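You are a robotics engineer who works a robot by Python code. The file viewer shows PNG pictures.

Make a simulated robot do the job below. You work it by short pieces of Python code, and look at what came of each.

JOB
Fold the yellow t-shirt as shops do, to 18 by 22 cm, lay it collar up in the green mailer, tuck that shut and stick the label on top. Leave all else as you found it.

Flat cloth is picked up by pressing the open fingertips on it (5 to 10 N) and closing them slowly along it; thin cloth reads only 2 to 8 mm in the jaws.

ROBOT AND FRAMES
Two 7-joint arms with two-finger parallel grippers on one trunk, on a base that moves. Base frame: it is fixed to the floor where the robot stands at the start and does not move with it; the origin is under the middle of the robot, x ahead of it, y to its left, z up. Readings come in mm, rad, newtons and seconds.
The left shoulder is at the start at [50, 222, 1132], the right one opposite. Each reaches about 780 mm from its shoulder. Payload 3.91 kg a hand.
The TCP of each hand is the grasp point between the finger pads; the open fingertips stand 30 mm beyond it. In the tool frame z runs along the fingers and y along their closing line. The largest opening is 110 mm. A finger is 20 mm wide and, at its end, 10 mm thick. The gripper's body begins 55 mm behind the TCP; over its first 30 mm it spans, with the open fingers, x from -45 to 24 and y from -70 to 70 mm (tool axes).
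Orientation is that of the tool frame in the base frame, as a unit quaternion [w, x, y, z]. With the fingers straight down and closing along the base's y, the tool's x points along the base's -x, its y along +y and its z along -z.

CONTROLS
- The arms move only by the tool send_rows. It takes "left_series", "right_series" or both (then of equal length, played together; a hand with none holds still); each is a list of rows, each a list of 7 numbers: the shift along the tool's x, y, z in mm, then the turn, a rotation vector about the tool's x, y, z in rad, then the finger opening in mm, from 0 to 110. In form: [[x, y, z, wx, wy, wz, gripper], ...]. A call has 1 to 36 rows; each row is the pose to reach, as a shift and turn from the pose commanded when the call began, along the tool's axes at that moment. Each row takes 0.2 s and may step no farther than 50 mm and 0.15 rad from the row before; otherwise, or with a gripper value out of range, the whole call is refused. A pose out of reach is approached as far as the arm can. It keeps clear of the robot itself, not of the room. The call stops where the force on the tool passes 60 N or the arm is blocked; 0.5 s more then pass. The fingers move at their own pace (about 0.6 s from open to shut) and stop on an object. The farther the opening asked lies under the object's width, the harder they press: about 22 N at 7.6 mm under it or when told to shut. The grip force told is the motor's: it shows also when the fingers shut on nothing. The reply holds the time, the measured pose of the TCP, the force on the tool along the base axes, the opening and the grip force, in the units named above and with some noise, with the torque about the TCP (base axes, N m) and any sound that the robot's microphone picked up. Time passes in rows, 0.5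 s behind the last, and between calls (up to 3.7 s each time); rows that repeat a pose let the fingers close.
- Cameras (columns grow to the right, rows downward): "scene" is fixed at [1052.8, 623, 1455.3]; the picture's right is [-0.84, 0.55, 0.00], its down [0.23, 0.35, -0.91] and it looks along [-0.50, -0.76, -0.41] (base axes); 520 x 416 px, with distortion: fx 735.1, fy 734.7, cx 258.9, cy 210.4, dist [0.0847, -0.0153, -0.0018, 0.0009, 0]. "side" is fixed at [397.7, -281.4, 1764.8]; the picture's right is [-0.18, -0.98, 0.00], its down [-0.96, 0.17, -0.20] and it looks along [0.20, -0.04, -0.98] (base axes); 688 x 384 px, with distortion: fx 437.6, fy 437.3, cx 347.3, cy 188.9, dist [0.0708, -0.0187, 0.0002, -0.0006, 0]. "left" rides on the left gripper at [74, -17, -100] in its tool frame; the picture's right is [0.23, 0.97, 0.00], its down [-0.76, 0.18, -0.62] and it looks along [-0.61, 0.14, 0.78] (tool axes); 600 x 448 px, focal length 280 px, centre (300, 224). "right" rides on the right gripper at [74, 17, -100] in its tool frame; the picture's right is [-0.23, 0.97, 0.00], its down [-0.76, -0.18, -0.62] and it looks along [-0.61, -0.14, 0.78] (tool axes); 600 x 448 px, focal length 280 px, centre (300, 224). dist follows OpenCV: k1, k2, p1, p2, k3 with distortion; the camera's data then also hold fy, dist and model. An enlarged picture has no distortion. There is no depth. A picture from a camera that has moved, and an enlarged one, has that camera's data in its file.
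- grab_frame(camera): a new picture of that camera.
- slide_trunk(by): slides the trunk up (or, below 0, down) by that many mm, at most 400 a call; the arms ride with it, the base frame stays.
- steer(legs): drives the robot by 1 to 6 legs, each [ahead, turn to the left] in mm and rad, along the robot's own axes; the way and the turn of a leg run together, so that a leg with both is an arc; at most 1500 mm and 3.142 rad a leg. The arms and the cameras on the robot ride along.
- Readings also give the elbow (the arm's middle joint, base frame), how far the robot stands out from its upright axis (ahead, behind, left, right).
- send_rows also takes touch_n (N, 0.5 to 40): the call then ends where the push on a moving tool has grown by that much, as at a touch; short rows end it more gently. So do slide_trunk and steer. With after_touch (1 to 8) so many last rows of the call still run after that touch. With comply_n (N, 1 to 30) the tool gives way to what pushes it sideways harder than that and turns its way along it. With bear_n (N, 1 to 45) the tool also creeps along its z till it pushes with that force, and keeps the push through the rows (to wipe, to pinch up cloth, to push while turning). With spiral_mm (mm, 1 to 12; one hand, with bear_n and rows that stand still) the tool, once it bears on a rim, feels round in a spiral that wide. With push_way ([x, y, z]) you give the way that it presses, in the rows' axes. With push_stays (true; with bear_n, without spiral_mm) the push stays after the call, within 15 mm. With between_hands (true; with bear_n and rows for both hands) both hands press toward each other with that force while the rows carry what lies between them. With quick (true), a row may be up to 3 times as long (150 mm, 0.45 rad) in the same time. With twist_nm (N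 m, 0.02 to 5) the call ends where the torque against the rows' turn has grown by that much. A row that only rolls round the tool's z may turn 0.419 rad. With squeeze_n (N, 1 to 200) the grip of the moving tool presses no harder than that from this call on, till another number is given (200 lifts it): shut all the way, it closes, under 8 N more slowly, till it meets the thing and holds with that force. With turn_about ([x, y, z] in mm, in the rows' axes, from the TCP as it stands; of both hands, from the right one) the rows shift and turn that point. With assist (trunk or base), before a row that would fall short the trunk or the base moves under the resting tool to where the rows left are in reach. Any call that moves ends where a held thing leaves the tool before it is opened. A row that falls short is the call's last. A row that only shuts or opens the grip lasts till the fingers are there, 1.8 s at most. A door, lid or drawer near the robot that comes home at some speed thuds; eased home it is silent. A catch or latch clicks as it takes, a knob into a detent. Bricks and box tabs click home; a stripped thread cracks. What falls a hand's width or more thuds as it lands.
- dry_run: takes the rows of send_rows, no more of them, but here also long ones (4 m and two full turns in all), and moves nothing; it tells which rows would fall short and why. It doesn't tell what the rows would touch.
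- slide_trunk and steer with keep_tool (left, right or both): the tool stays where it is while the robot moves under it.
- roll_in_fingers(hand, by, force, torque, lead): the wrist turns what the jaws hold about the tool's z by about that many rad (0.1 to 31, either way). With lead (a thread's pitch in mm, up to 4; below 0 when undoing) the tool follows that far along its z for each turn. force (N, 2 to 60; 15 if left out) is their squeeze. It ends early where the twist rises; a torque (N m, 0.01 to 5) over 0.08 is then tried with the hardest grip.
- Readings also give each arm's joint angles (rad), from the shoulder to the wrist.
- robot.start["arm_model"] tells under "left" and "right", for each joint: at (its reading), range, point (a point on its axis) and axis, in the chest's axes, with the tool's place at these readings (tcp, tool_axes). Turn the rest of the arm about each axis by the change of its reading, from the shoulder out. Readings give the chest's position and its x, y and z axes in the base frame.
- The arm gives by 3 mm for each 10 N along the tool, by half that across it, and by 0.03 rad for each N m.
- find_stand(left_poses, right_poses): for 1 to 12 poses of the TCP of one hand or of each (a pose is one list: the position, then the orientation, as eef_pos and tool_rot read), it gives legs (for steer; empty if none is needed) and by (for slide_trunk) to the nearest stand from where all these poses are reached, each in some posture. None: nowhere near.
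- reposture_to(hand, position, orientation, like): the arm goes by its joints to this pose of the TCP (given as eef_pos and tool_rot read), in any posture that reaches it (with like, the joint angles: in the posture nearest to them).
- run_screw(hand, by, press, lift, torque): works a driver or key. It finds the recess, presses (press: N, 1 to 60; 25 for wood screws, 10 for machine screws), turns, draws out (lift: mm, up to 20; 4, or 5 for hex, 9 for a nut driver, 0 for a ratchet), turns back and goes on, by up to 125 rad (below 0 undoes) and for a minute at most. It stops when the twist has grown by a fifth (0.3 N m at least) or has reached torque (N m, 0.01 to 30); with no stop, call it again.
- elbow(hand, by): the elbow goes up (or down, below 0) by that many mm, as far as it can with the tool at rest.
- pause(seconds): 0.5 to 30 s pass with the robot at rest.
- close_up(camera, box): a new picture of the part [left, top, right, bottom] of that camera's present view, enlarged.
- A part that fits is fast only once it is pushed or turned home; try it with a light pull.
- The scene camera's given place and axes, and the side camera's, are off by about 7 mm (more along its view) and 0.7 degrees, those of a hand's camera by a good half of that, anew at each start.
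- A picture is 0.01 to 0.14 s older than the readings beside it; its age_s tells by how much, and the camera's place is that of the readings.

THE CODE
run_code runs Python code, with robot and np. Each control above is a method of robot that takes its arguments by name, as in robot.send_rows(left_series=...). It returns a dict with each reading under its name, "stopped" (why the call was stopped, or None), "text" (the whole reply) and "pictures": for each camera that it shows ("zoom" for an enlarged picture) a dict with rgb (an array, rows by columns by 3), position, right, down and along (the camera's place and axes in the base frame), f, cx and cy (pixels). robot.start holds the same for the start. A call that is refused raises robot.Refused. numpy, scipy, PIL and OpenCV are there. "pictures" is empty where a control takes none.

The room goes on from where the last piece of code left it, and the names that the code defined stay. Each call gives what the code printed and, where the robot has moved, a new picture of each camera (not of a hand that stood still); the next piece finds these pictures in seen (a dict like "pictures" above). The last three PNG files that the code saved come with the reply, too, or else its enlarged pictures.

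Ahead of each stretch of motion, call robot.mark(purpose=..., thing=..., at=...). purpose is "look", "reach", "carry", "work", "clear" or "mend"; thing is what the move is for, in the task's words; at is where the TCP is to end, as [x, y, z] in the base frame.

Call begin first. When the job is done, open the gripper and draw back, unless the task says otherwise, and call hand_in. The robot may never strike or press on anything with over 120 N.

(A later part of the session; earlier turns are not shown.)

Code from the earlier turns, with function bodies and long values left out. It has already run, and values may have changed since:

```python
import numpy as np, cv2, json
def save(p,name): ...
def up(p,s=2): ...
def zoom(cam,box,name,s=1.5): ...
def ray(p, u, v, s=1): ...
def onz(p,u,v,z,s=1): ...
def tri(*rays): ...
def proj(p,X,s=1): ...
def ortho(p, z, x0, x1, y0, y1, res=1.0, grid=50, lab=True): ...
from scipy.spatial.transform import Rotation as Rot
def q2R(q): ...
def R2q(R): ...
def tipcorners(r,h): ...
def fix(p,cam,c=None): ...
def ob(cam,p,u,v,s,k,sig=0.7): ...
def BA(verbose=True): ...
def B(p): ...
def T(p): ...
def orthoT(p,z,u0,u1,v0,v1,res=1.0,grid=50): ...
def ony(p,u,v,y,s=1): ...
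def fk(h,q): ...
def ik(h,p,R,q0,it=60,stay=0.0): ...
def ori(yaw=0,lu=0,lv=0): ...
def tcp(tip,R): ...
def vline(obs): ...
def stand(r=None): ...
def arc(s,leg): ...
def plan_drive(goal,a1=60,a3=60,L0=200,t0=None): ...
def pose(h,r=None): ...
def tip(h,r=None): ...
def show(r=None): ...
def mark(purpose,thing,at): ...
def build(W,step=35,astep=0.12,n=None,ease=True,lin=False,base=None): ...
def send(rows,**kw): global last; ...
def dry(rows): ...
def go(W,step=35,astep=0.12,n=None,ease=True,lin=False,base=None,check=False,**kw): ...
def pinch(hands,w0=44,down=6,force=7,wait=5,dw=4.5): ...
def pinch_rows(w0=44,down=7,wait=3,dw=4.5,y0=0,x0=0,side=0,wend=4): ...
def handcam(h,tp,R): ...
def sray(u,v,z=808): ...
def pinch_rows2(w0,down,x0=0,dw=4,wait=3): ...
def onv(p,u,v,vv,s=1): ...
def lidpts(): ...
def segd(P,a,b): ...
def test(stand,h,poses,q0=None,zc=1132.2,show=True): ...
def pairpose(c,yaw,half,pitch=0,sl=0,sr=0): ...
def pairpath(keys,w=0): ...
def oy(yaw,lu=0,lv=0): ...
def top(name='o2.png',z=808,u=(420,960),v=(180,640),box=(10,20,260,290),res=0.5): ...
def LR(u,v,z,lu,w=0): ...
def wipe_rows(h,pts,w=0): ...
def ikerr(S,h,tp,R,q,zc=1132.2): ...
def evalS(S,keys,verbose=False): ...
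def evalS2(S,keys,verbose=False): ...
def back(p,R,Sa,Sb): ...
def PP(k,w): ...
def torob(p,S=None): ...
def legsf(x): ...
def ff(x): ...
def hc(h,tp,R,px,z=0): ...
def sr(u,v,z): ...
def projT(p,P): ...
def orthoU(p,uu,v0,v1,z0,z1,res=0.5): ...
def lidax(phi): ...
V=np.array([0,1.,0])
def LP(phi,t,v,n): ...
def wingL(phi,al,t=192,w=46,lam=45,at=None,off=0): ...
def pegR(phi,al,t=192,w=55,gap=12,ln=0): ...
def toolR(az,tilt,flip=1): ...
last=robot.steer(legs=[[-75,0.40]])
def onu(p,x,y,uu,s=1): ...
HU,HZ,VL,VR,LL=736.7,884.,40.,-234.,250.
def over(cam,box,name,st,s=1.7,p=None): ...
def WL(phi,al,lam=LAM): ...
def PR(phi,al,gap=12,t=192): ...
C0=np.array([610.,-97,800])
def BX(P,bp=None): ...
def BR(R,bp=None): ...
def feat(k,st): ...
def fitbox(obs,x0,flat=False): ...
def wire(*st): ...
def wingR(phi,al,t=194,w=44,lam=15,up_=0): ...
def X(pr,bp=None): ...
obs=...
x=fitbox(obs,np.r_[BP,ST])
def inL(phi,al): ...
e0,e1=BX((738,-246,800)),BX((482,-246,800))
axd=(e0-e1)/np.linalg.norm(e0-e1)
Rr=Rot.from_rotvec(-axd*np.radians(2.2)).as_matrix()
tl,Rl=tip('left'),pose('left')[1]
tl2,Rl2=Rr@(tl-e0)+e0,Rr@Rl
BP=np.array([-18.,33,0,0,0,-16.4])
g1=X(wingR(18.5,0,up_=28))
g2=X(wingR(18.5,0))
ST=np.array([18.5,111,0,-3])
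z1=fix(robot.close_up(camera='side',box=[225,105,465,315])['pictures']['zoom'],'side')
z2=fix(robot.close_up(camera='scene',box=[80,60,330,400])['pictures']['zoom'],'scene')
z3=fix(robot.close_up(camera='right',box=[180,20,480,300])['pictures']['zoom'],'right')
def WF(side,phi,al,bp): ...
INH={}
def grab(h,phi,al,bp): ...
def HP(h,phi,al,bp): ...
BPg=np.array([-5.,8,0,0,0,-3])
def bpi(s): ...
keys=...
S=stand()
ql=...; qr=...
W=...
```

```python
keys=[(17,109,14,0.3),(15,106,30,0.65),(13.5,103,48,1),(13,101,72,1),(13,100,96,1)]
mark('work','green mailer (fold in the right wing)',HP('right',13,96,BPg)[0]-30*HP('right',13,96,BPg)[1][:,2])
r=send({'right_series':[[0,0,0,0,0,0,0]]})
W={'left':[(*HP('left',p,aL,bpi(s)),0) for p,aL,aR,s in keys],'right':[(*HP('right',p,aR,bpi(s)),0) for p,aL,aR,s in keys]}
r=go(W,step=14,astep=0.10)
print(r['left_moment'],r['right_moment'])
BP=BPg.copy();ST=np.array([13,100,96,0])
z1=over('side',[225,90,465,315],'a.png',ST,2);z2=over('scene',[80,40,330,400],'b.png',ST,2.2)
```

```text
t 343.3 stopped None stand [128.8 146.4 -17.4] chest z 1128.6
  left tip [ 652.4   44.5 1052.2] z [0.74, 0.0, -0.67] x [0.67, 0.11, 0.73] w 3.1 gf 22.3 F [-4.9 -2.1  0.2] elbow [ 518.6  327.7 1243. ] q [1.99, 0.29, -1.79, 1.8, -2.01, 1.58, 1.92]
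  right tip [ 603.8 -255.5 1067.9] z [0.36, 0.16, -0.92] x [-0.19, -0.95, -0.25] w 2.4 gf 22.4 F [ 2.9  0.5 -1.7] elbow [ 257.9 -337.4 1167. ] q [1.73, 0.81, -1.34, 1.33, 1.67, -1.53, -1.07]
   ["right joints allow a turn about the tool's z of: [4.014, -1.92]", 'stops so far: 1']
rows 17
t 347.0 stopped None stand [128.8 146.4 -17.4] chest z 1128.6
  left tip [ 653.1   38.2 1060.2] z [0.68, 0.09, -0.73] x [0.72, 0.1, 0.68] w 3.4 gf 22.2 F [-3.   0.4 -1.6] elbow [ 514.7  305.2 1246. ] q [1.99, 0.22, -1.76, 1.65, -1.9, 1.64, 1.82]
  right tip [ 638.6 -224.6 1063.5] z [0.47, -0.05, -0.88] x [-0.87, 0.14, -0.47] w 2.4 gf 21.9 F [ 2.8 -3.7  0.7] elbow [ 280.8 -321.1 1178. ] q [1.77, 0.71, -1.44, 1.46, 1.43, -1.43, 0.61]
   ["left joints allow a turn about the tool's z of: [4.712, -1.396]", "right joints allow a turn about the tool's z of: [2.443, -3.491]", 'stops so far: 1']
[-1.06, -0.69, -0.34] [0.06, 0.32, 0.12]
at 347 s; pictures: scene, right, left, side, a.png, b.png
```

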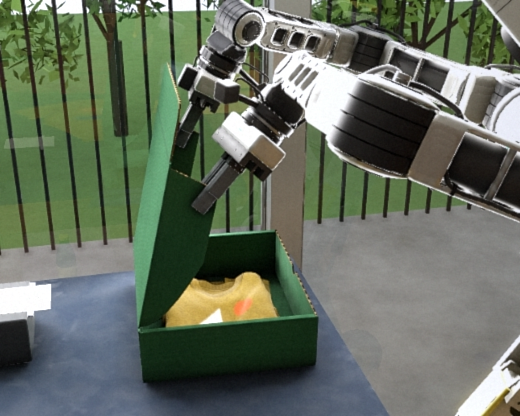

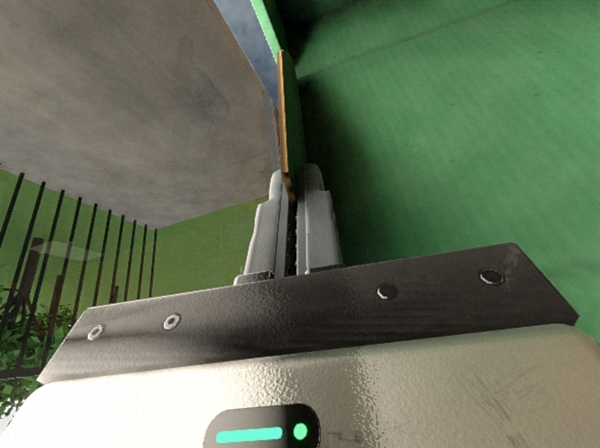

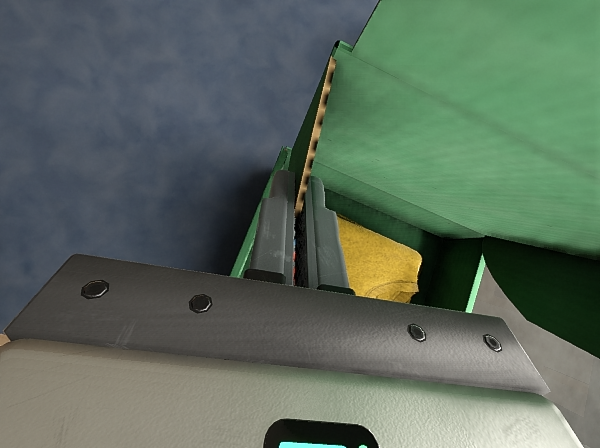

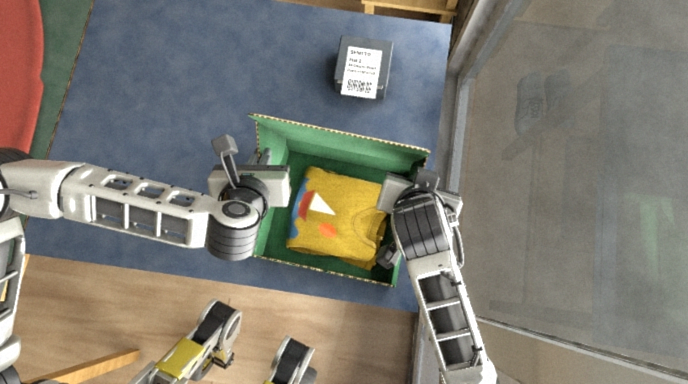

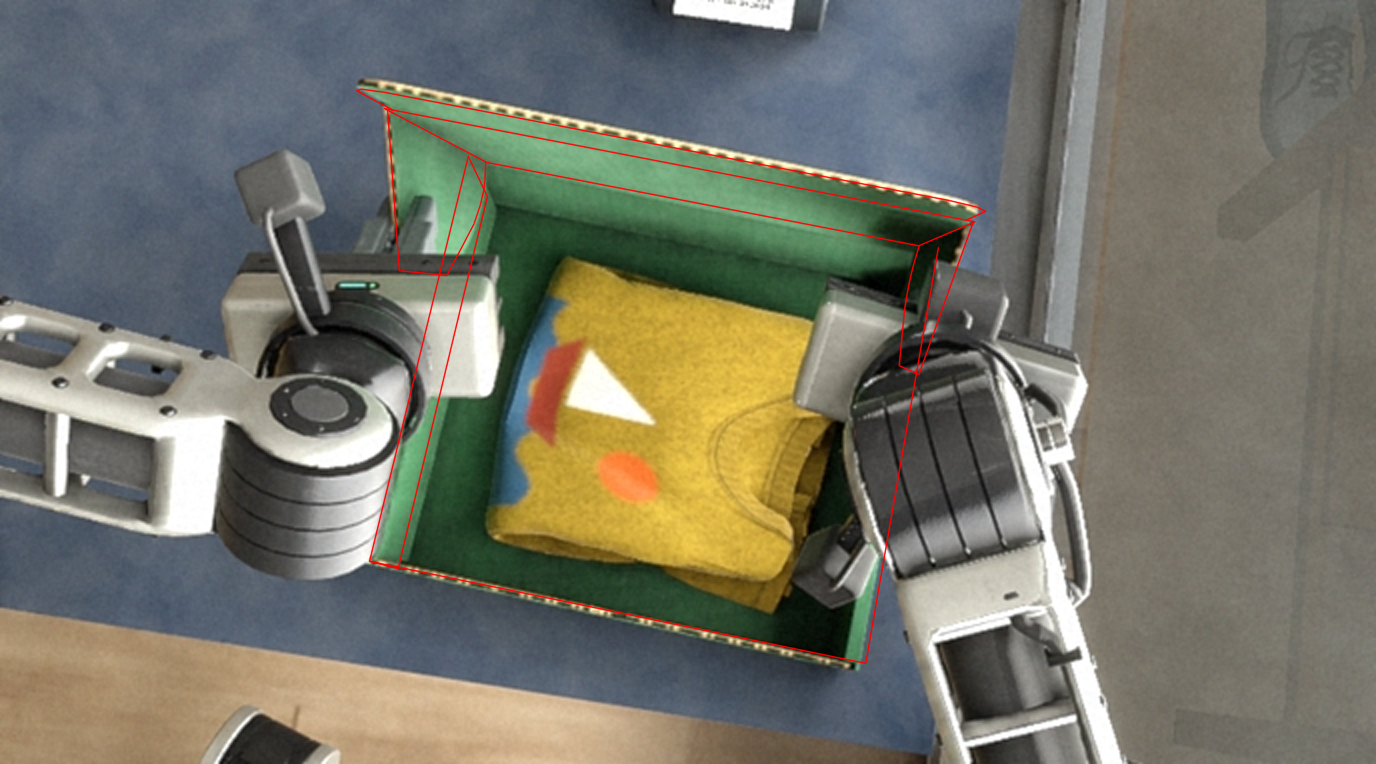

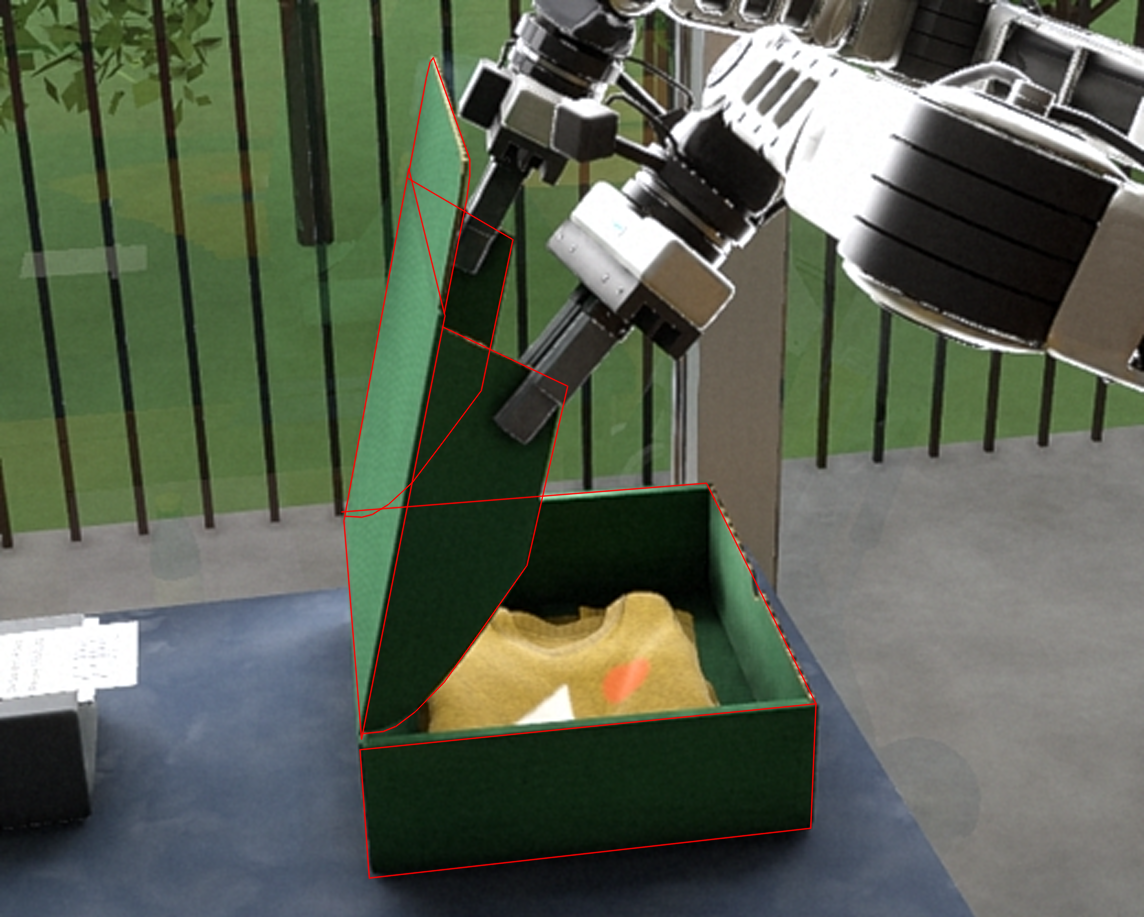

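```python
keys=[(22,100,97),(31,99,97),(40,98,97)]
mark('work','green mailer (lower the lid)',HP('right',40,97,BP)[0]-30*HP('right',40,97,BP)[1][:,2])
W={'left':[(*HP('left',p,aL,BP),0) for p,aL,aR in keys],'right':[(*HP('right',p,aR,BP),0) for p,aL,aR in keys]}
r=go(W,step=16,astep=0.07)
print(r['left_moment'],r['right_moment'])
ST=np.array([40,98,97,0])
z1=over('side',[225,110,465,315],'a.png',ST,2);z2=over('scene',[110,120,360,400],'b.png',ST,2.2)
```

```text
rows 9
t 349.1 stopped None stand [128.8 146.4 -17.4] chest z 1128.6
  left tip [ 580.    45.4 1002.8] z [0.94, 0.04, -0.34] x [0.34, 0.08, 0.94] w 2.9 gf 21.8 F [-2.5  4.8 -1.9] elbow [ 489.8  233.2 1254. ] q [2.04, -0.05, -2.1, 2.05, -2.19, 1.81, 2.52]
  right tip [ 568.8 -218.5 1006.7] z [0.83, -0.08, -0.56] x [-0.54, 0.15, -0.83] w 2.4 gf 21.5 F [ 6.7 -6.9  6. ] elbow [ 156.8 -375.4 1122. ] q [1.51, 1.18, -1.5, 2.2, 0.75, -0.98, 1.16]
   ["left joints allow a turn about the tool's z of: [2.793, -0.698]", "right joints allow a turn about the tool's z of: [1.92, -4.538]", 'stops so far: 1']
[-0.7, -0.5, -0.51] [0.09, 0.28, 0.14]
at 349 s; pictures: scene, right, left, side, a.png, b.png
```

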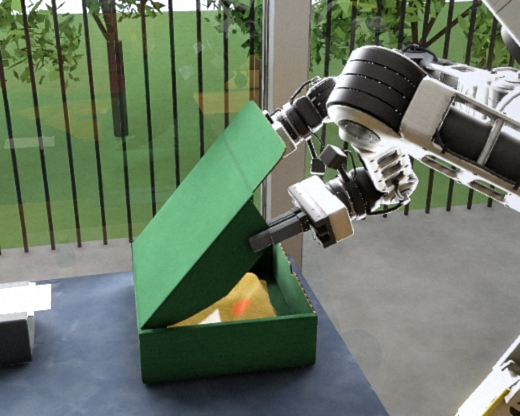

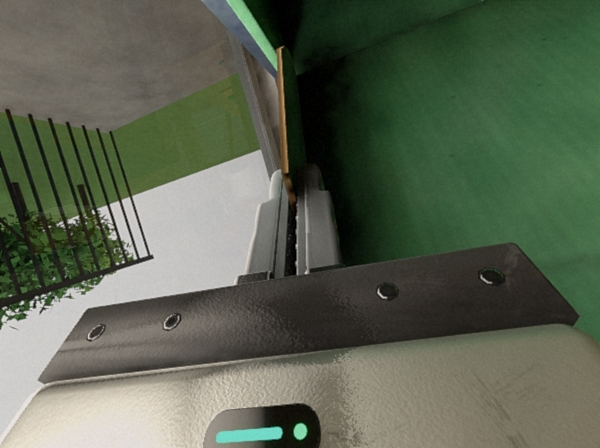

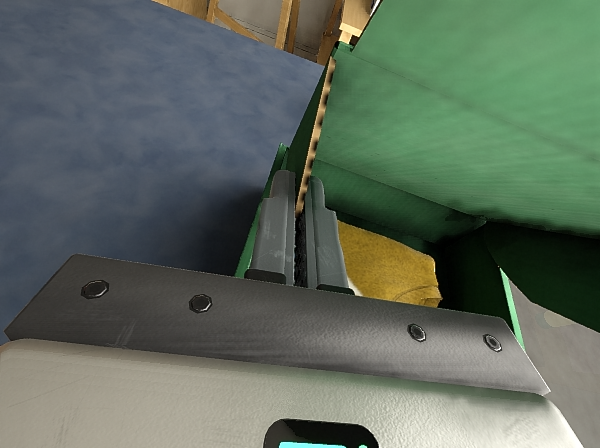

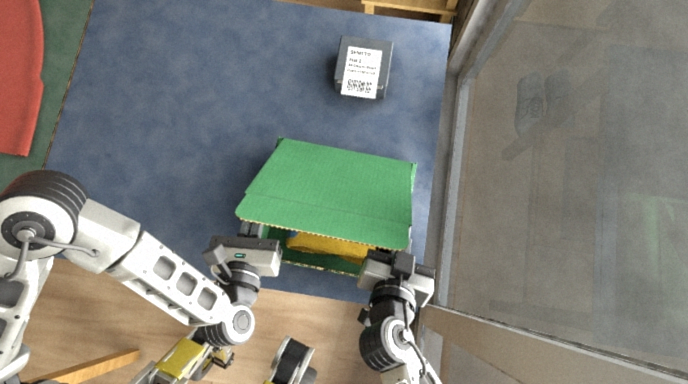

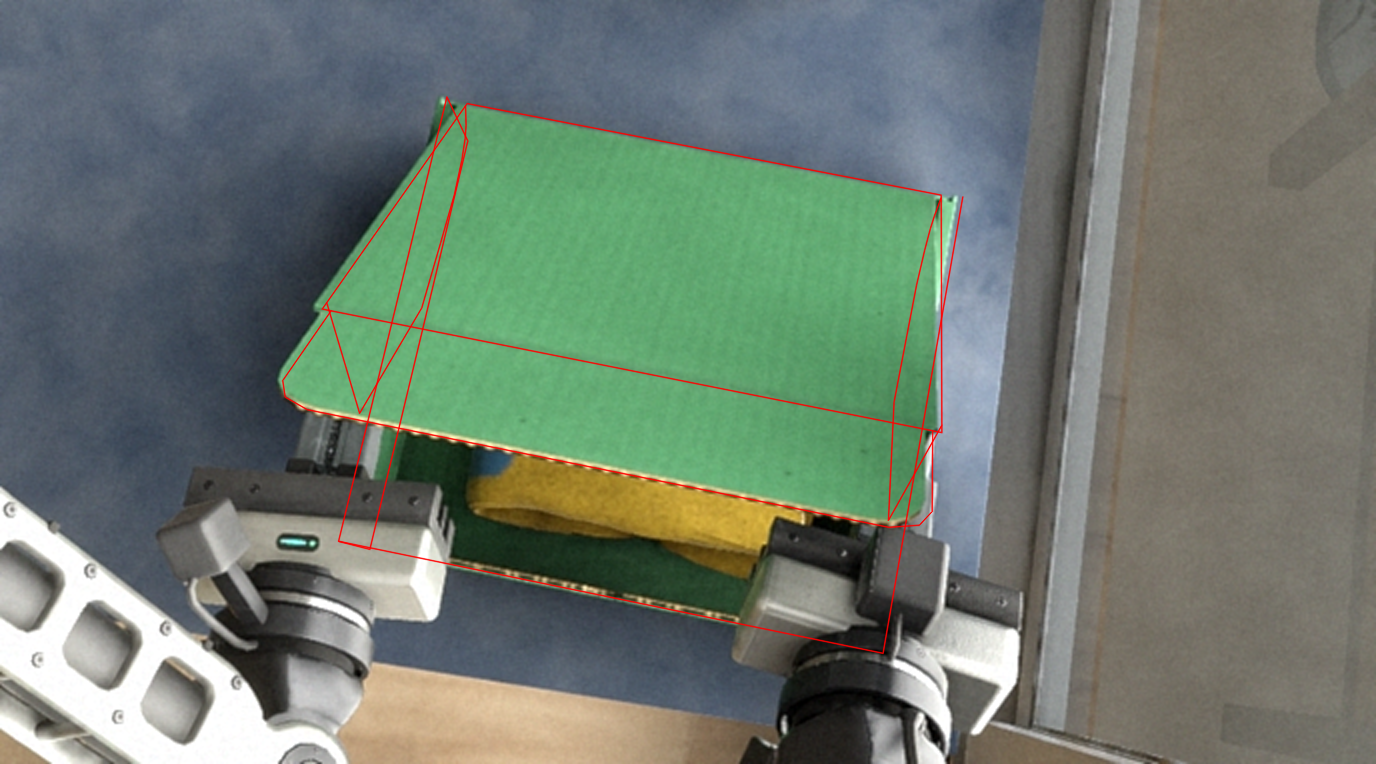

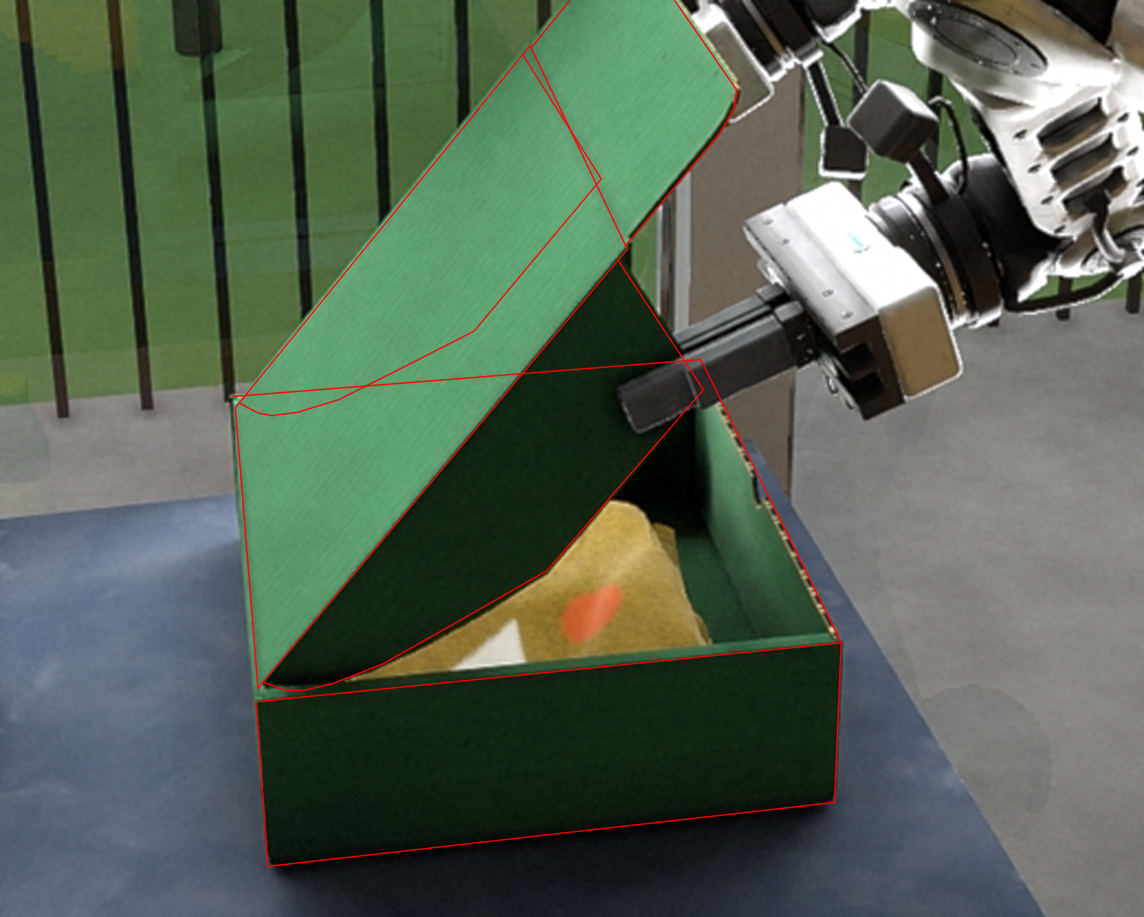

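```python
zoom('left',[420,170,570,300],'a.png',1.7)
zoom('right',[220,0,360,130],'b.png',1.7)
zoom('scene',[125,290,205,350],'c.png',2)
```

```text
at 349 s; pictures: a.png, b.png, c.png
```

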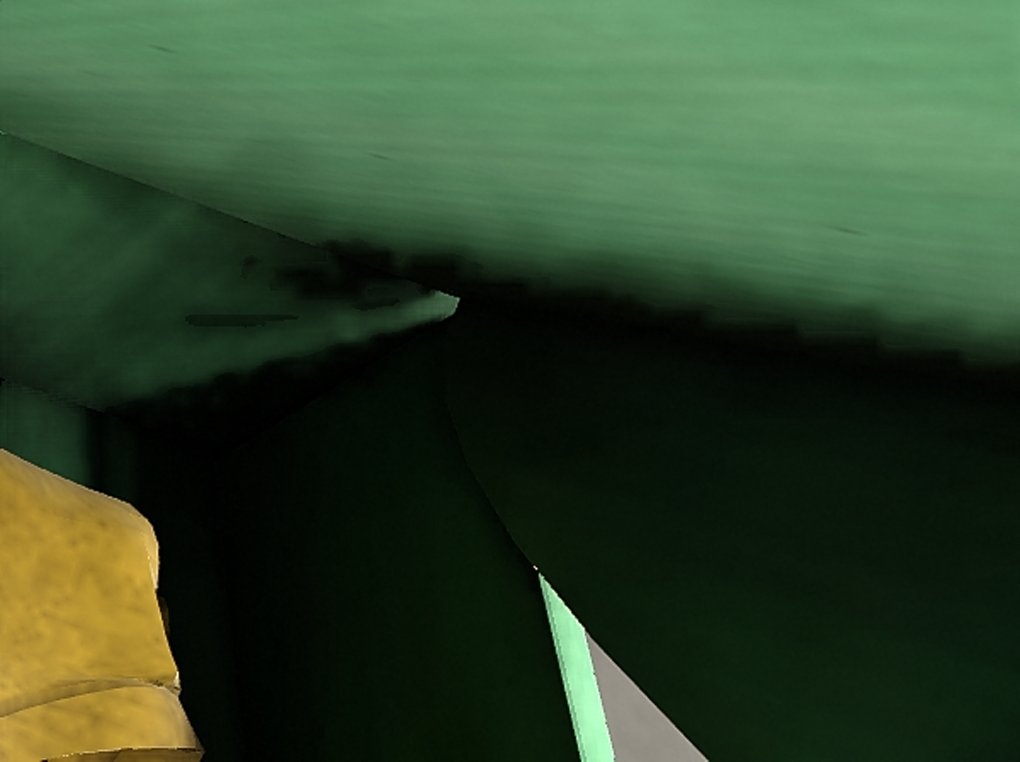

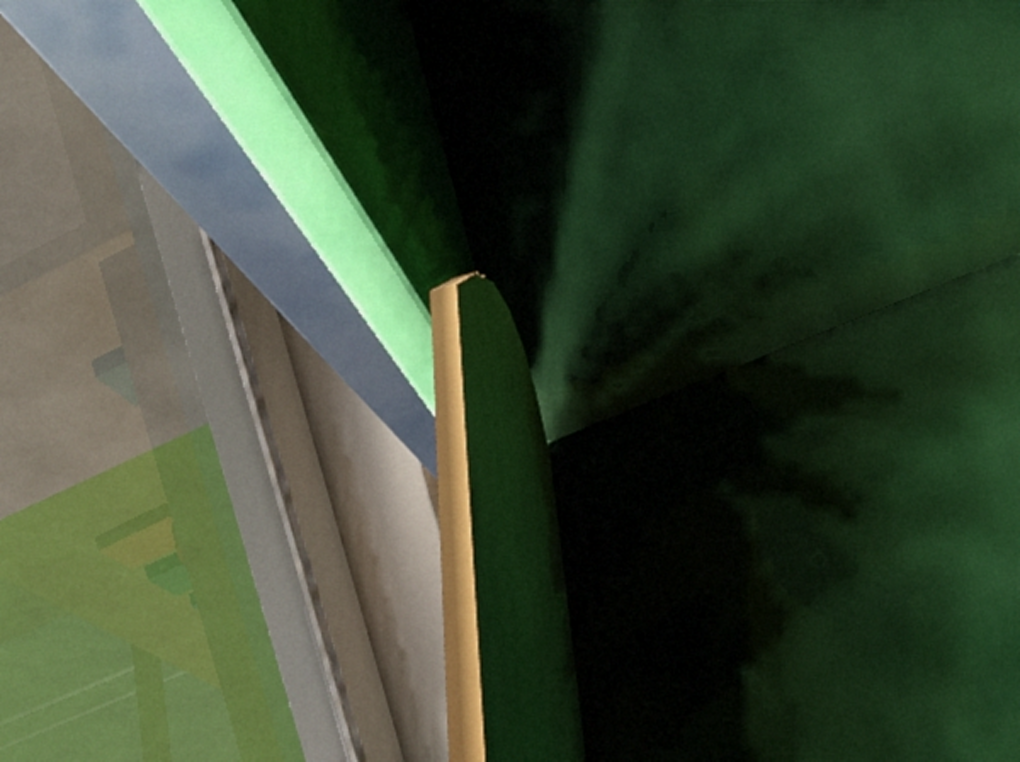

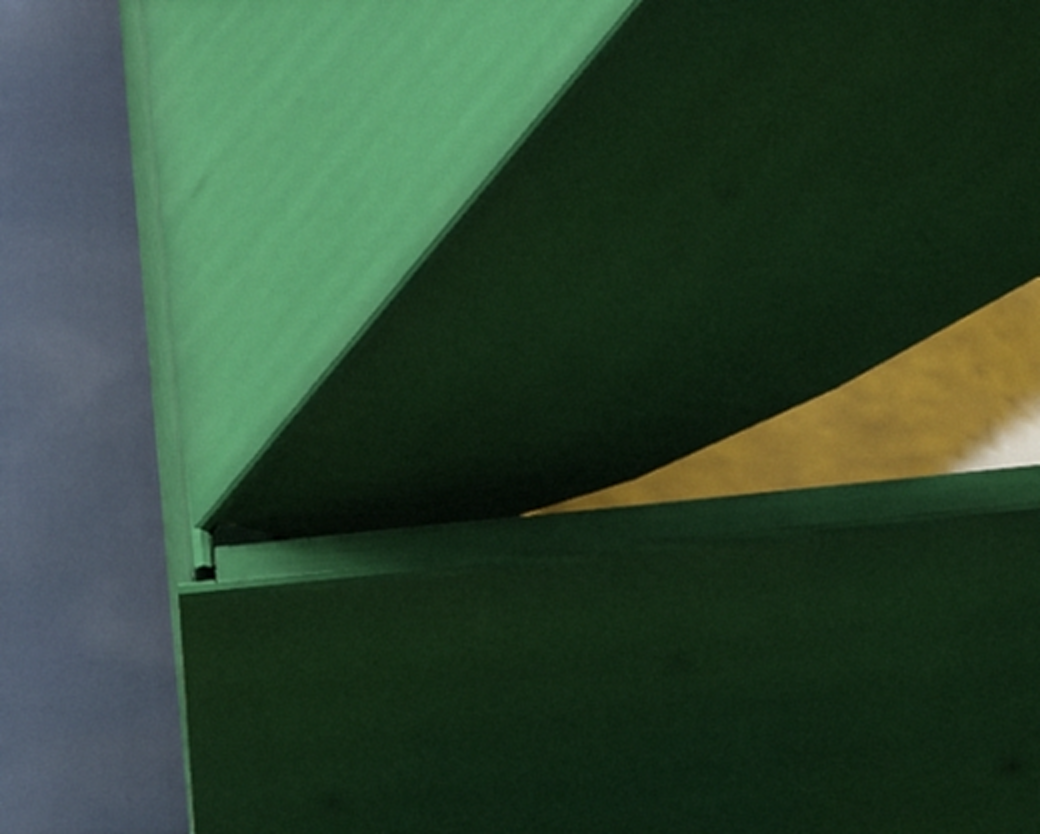

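```python
tl,Rl=tip('left'),pose('left')[1];ax=-Rl[:,2]
Ry=lambda d:Rot.from_euler('z',d,degrees=True).as_matrix()
W={'left':[(tl+ax*3,Rl,14),(tl+ax*20+[0,2,0],Ry(-4)@Rl,24),(tl+ax*44+[0,8,0],Ry(-12)@Rl,26),(tl+ax*52+[0,45,18],Ry(-35)@Rl,26)]}
r=go(W,step=14,check=True)
if 'every row is in reach' in r['text']:
    mark('clear','green mailer (left wing)',W['left'][-1][0]+30*ax)
    r=go(W,step=14)
    print(r['left_moment'],r['right_moment'])
    z1=over('side',[225,110,465,315],'a.png',ST,2);z2=over('scene',[110,80,360,400],'b.png',ST,2.2);z3=over('left',[200,0,600,300],'c.png',ST,1.8)
```

```text
rows 9
DRY left hand would fall short: row 7, 8, 9 (row 7: joint 4 at its end (1 is at the shoulder); short by 3.0 mm and 0.017 rad; the last pose is in reach with the trunk moved by -150.0 mm; with assist the robot looks for a place from which the rows are in reach)
at 349 s; pictures: scene, side
```

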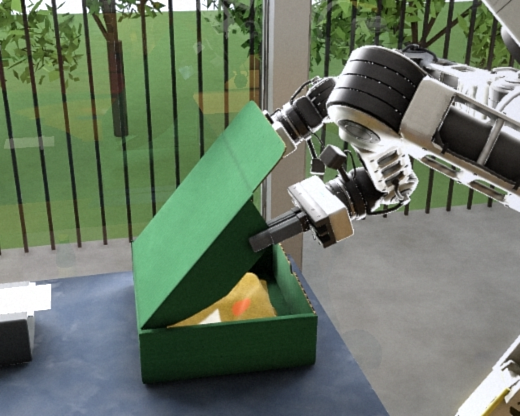

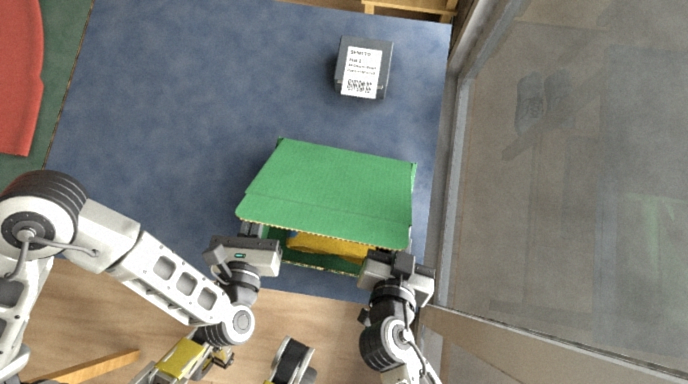

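```python
def toolU(az,tilt,roll=0):
    """tool pointing at azimuth az (deg from +u), tilt down; camera up, then rolled about z"""
    a,t=np.radians(az),np.radians(tilt)
    z=np.array([np.cos(a)*np.cos(t),np.sin(a)*np.cos(t),-np.sin(t)]);x=np.array([np.cos(a)*np.sin(t),np.sin(a)*np.sin(t),np.cos(t)])
    return np.stack([x,np.cross(z,x),z],1)@Rot.from_euler('z',roll,degrees=True).as_matrix()
print(Rl.round(2),toolU(2.5,20).round(2))
W={'left':[(tl+ax*3,Rl,14),(tl+ax*20+[0,2,0],Rl,24),(tl+ax*44+[0,6,-2],toolU(2,22),26),((540,85,1018),toolU(0,27),26),((566,128,1040),toolU(-8,40),26)]}
r=go(W,step=16,check=True)
if 'every row is in reach' in r['text']:
    mark('clear','green mailer (left wing)',(543,131,1059))
    r=go(W,step=16)
    print(r['left_moment'],r['right_moment'])
    z1=over('side',[225,110,465,315],'a.png',ST,2);z2=over('scene',[110,80,360,400],'b.png',ST,2.2);z3=over('left',[200,0,600,300],'c.png',ST,1.8)
```

```text
[[ 0.3  0.1  0.9]
 [ 0.1 -1.   0. ]
 [ 0.9  0.1 -0.3]] [[ 0.3  0.   0.9]
 [ 0.  -1.   0. ]
 [ 0.9  0.  -0.3]]
rows 11
DRY every row is in reach
rows 11
t 352.2 stopped None stand [128.8 146.4 -17.4] chest z 1127.9
  left tip [ 565.9  125.9 1040.9] z [0.75, -0.09, -0.65] x [0.65, -0.09, 0.76] w 25.2 gf 0.1 F [-2.3  0.9 -1.7] elbow [ 478.   396.2 1305. ] q [2.3, 0.47, -2.0, 2.36, -1.94, 1.45, 2.06]
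  right tip [ 568.2 -217.  1005.5] z [0.83, -0.07, -0.56] x [-0.55, 0.14, -0.82] w 2.4 gf 22.0 F [ 4.1 -3.5  4.6] elbow [ 156.8 -375.4 1122. ] q [1.51, 1.18, -1.5, 2.2, 0.76, -0.98, 1.15]
   ["left joints allow a turn about the tool's z of: [5.236, -1.047]", 'stops so far: 1']
[-0.44, -0.22, -0.34] [0.02, 0.1, 0.09]
at 352 s; pictures: scene, left, side, a.png, b.png, c.png
```

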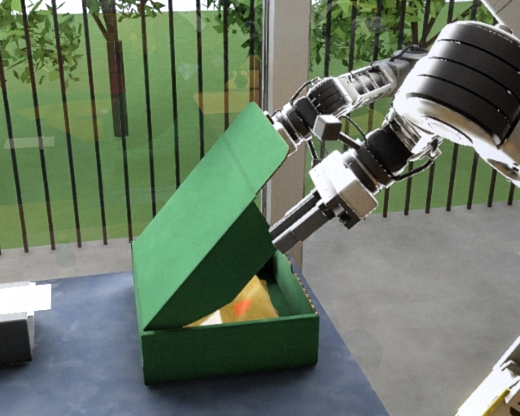

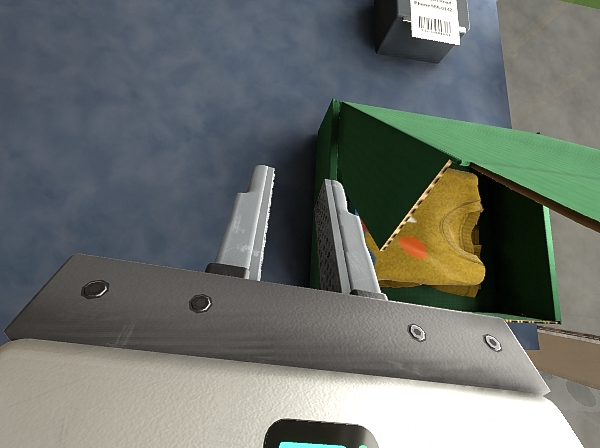

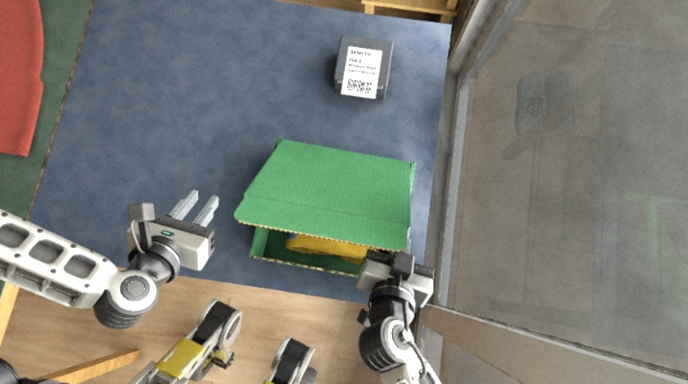

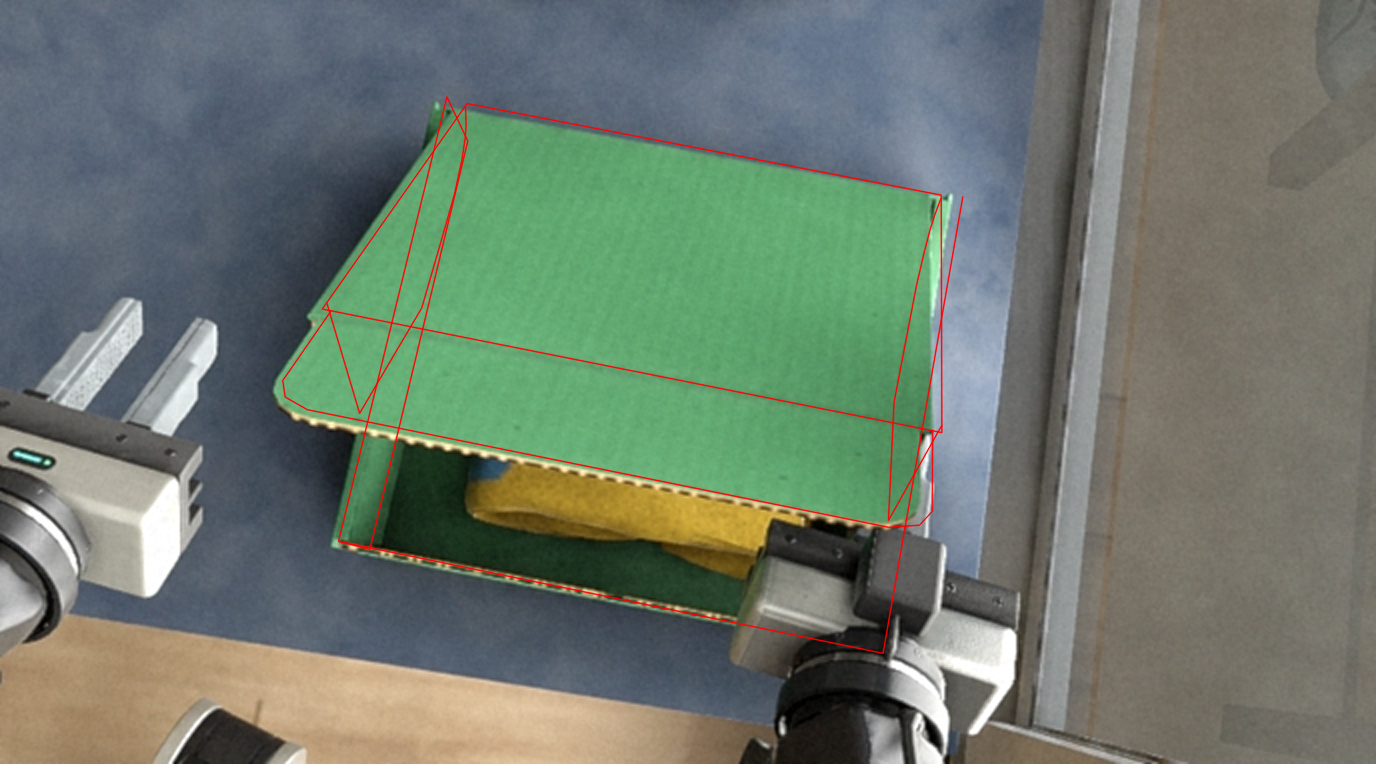

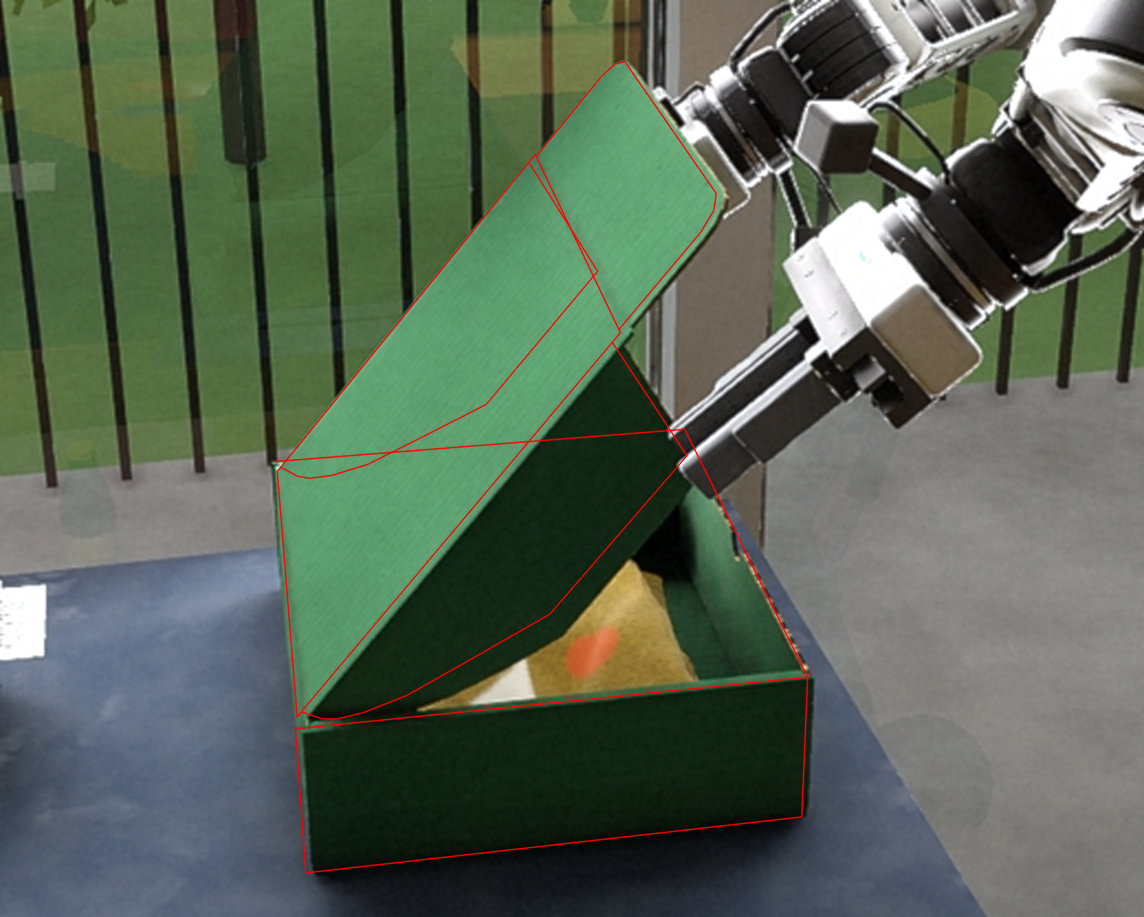

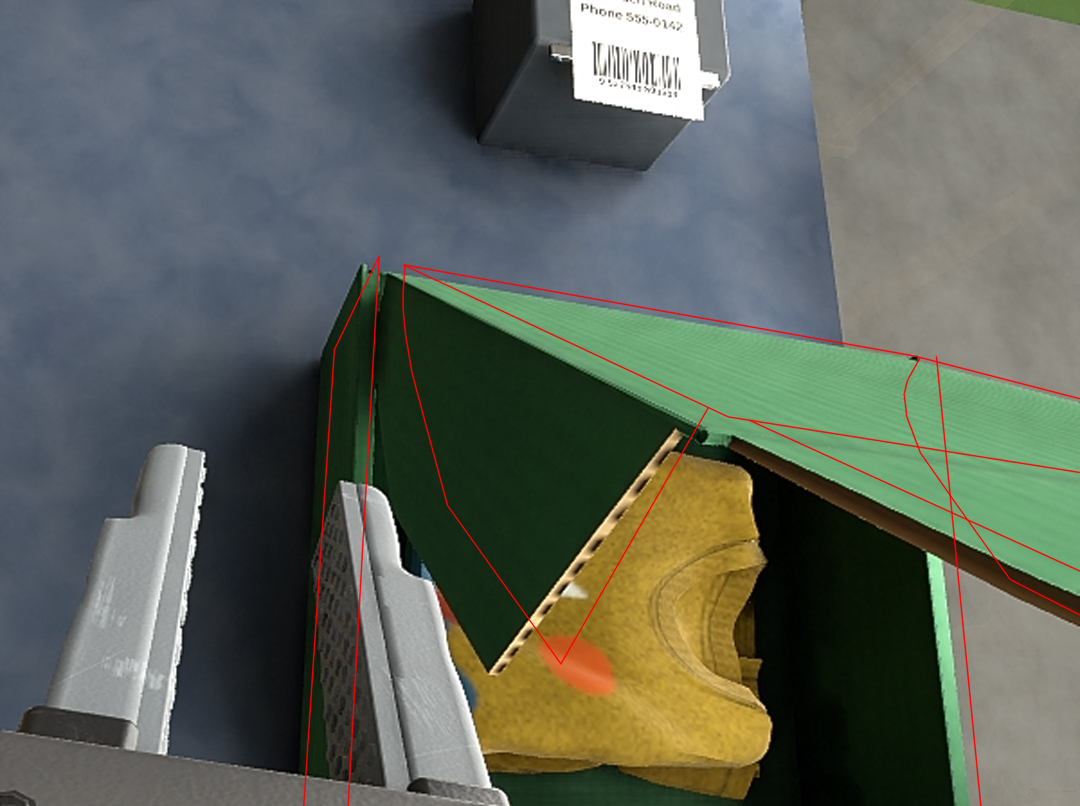

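```python
obs=[(('box',738,52,885),z2,(304,734),2.2),(('box',738,52,801),z2,(313,873),2.2),(('box',482,52,885),z2,(812,679),2.2),(('box',482,52,801),z2,(807,818),2.2),
(('L',0,244),z2,(623,345),2.2),(('lid',LL,VL),z2,(631,329),2.2),(('L',73.3,111),z2,(564,638),2.2),
(('box',738,52,885),z1,(435,102),2),(('box',738,-246,885),z1,(952,196),2),(('box',482,52,885),z1,(332,546),2),(('lid',LL,VL),z1,(309,319),2),(('lid',LL,VR),z1,(934,432),2),
(('L',73.5,217.5),z3,(494,673),1.8),(('L',0,244),z3,(681,433),1.8),(('lid',LL,VL),z3,(702,436),1.8),(('box',738,52,885),z3,(364,264),1.8),(('T',36,60),z1,(275,388),2),(('T',36,60),z2,(722,222),2.2)]
x=fitbox(obs,np.r_[BP,ST],flat=True)
```

```text
pose [-6.4 12.4  0.1  0.1 -0.4 -2.2] phi,aL,aR,be [39.9 85.2 97.  -0.2] res [0.9 1.2 2.3 1.2 0.9 2.1 2.4 0.8 1.1 0.9 1.  0.7 1.5 1.9 1.7 1.8 1.5 6.5]
at 352 s; pictures: none, as the robot has not moved
```

```python
BP=np.array([-6.6,12.4,0,0,0,-2.2]);ST=np.array([40,85,97,0])
def TK(phi,be,s=49,vv=15,flip=-1,o=0,bp=None):
    a,b=lidax(phi);B_=np.radians(be);e=np.cos(B_)*a+np.sin(B_)*b;on=np.sin(B_)*a-np.cos(B_)*b
    z=-V;x=flip*e
    return X((LP(phi,LL,vv,0)+s*e+o*on,np.stack([x,np.cross(z,x),z],1)),bp)
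S=stand()
for flip in(1,-1):
    q=np.array(last['left_joint angles']);print('flip',flip)
    t0,R0=tip('left'),pose('left')[1];pre=TK(40,0,vv=62,flip=flip)
    rz=Rot.from_matrix(toolU(-92.2,0).T@pre[1]).as_rotvec()[2];print('roll',np.degrees(rz))
    seq=[((590,128,1075),toolU(-40,40,np.degrees(rz)*0.35)),((570,105,1105),toolU(-72,20,np.degrees(rz)*0.75)),pre]+[TK(p,b,flip=flip) for p,b in[(40,0),(44,30),(50,60),(58,90),(66,103),(75,103)]]
    for tp,R in seq:
        q,e,pts=ikerr(S,'left',np.array(tp,float),R,q);print('  ',np.round(tp),'e %.0f'%e,q.round(2).tolist(),'el',pts[3].round(),'wr',pts[5].round())
```

```text
flip 1
roll 39.99999999999999
   [ 590  128 1075] e 0 [2.42, 0.92, -2.13, 2.37, -1.96, 0.9, 1.01] el [ 441.  519. 1270.] wr [ 461.  236. 1216.]
   [ 570  105 1105] e 0 [2.58, 1.1, -2.51, 2.32, -1.51, 0.1, -0.28] el [ 407.  565. 1246.] wr [ 506.  302. 1180.]
   [ 544.   77. 1113.] e 0 [1.04, 1.15, -1.03, 2.15, -0.52, 0.4, -1.86] el [ 440.  559. 1071.] wr [ 552.  297. 1113.]
   [ 542.   30. 1113.] e 0 [1.19, 1.01, -1.19, 2.12, -0.68, 0.29, -1.72] el [ 472.  525. 1074.] wr [ 551.  250. 1113.]
   [ 514.   31. 1077.] e 0 [0.96, 1.0, -1.08, 2.21, -0.92, 0.25, -2.21] el [ 457.  530. 1040.] wr [ 522.  251. 1077.]
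   [ 497.   32. 1028.] e 0 [0.63, 0.93, -0.9, 2.22, -1.1, 0.31, -2.86] el [428. 526. 986.] wr [ 505.  251. 1028.]
   [497.  32. 975.] e 0 [1.34, 0.98, -1.9, 2.13, -2.15, -0.37, -2.42] el [ 480.  518. 1085.] wr [505. 252. 975.]
   [497.  32. 938.] e 0 [1.19, 0.95, -1.85, 2.05, -2.27, -0.4, -2.76] el [ 477.  513. 1058.] wr [505. 252. 938.]
   [491.  32. 900.] e 0 [1.08, 0.91, -1.83, 1.96, -2.33, -0.45, -2.95] el [ 473.  506. 1034.] wr [500. 252. 900.]
flip -1
roll -140.00000000000003
   [ 590  128 1075] e 0 [2.23, 0.98, -1.92, 2.37, -1.97, 1.01, 2.05] el [ 455.  524. 1238.] wr [ 461.  236. 1216.]
   [ 570  105 1105] e 0 [2.01, 1.26, -1.86, 2.32, -1.62, 0.37, 2.08] el [ 423.  578. 1174.] wr [ 506.  302. 1180.]
   [ 544.   77. 1113.] e 0 [1.22, 1.18, -1.24, 2.15, -0.3, 0.37, 1.08] el [ 442.  563. 1094.] wr [ 553.  297. 1113.]
   [ 542.   30. 1113.] e 0 [1.32, 1.03, -1.35, 2.12, -0.4, 0.25, 1.18] el [ 475.  528. 1094.] wr [ 551.  250. 1113.]
   [ 514.   31. 1077.] e 0 [1.08, 1.03, -1.22, 2.21, -0.66, 0.2, 0.71] el [ 462.  532. 1059.] wr [ 522.  251. 1077.]
   [ 497.   32. 1028.] e 0 [0.74, 0.98, -1.02, 2.22, -0.92, 0.24, 0.13] el [ 437.  531. 1005.] wr [ 505.  251. 1028.]
   [497.  32. 975.] e 0 [0.39, 0.83, -0.78, 2.13, -1.07, 0.41, -0.61] el [395. 517. 943.] wr [505. 251. 975.]
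   [497.  32. 938.] e 0 [0.23, 0.72, -0.66, 2.05, -1.11, 0.52, -1.09] el [365. 502. 911.] wr [505. 251. 938.]
   [491.  32. 900.] e 0 [0.13, 0.64, -0.61, 1.97, -1.1, 0.6, -1.38] el [339. 491. 892.] wr [500. 252. 900.]
at 352 s; pictures: none, as the robot has not moved
```

```python
W={'left':[((588,128,1072),toolU(-38,41,-45),26),((572,108,1102),toolU(-70,22,-102),26),(*TK(40,0,vv=62),26),(*TK(40,0),22)]}
r=go(W,step=24,astep=0.135,check=True)
if 'every row is in reach' in r['text']:
    g=TK(40,0);mark('reach','green mailer (tuck flap)',g[0]-30*g[1][:,2])
    r=go(W,step=24,astep=0.135)
    z1=over('side',[200,110,440,315],'a.png',ST,2);z3=over('left',[150,60,450,320],'c.png',ST,1.8)
```

```text
rows 21
DRY every row is in reach
rows 21
t 356.9 stopped None stand [128.8 146.4 -17.4] chest z 1128.3
  left tip [ 542.8   30.  1112.9] z [-0.04, -1.0, -0.01] x [0.64, -0.02, -0.77] w 22.1 gf 0.1 F [-1.   0.3 -0.4] elbow [ 476.1  527.8 1097. ] q [1.37, 1.03, -1.38, 2.11, -0.36, 0.26, 1.15]
  right tip [ 568.1 -216.9 1005.4] z [0.83, -0.07, -0.56] x [-0.55, 0.14, -0.82] w 2.4 gf 22.0 F [ 3.8 -3.7  4.4] elbow [ 156.8 -375.4 1122. ] q [1.51, 1.18, -1.5, 2.2, 0.76, -0.98, 1.15]
   ["left joints allow a turn about the tool's z of: [4.887, -3.142]", 'stops so far: 1']
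at 357 s; pictures: scene, left, side, a.png, c.png
```

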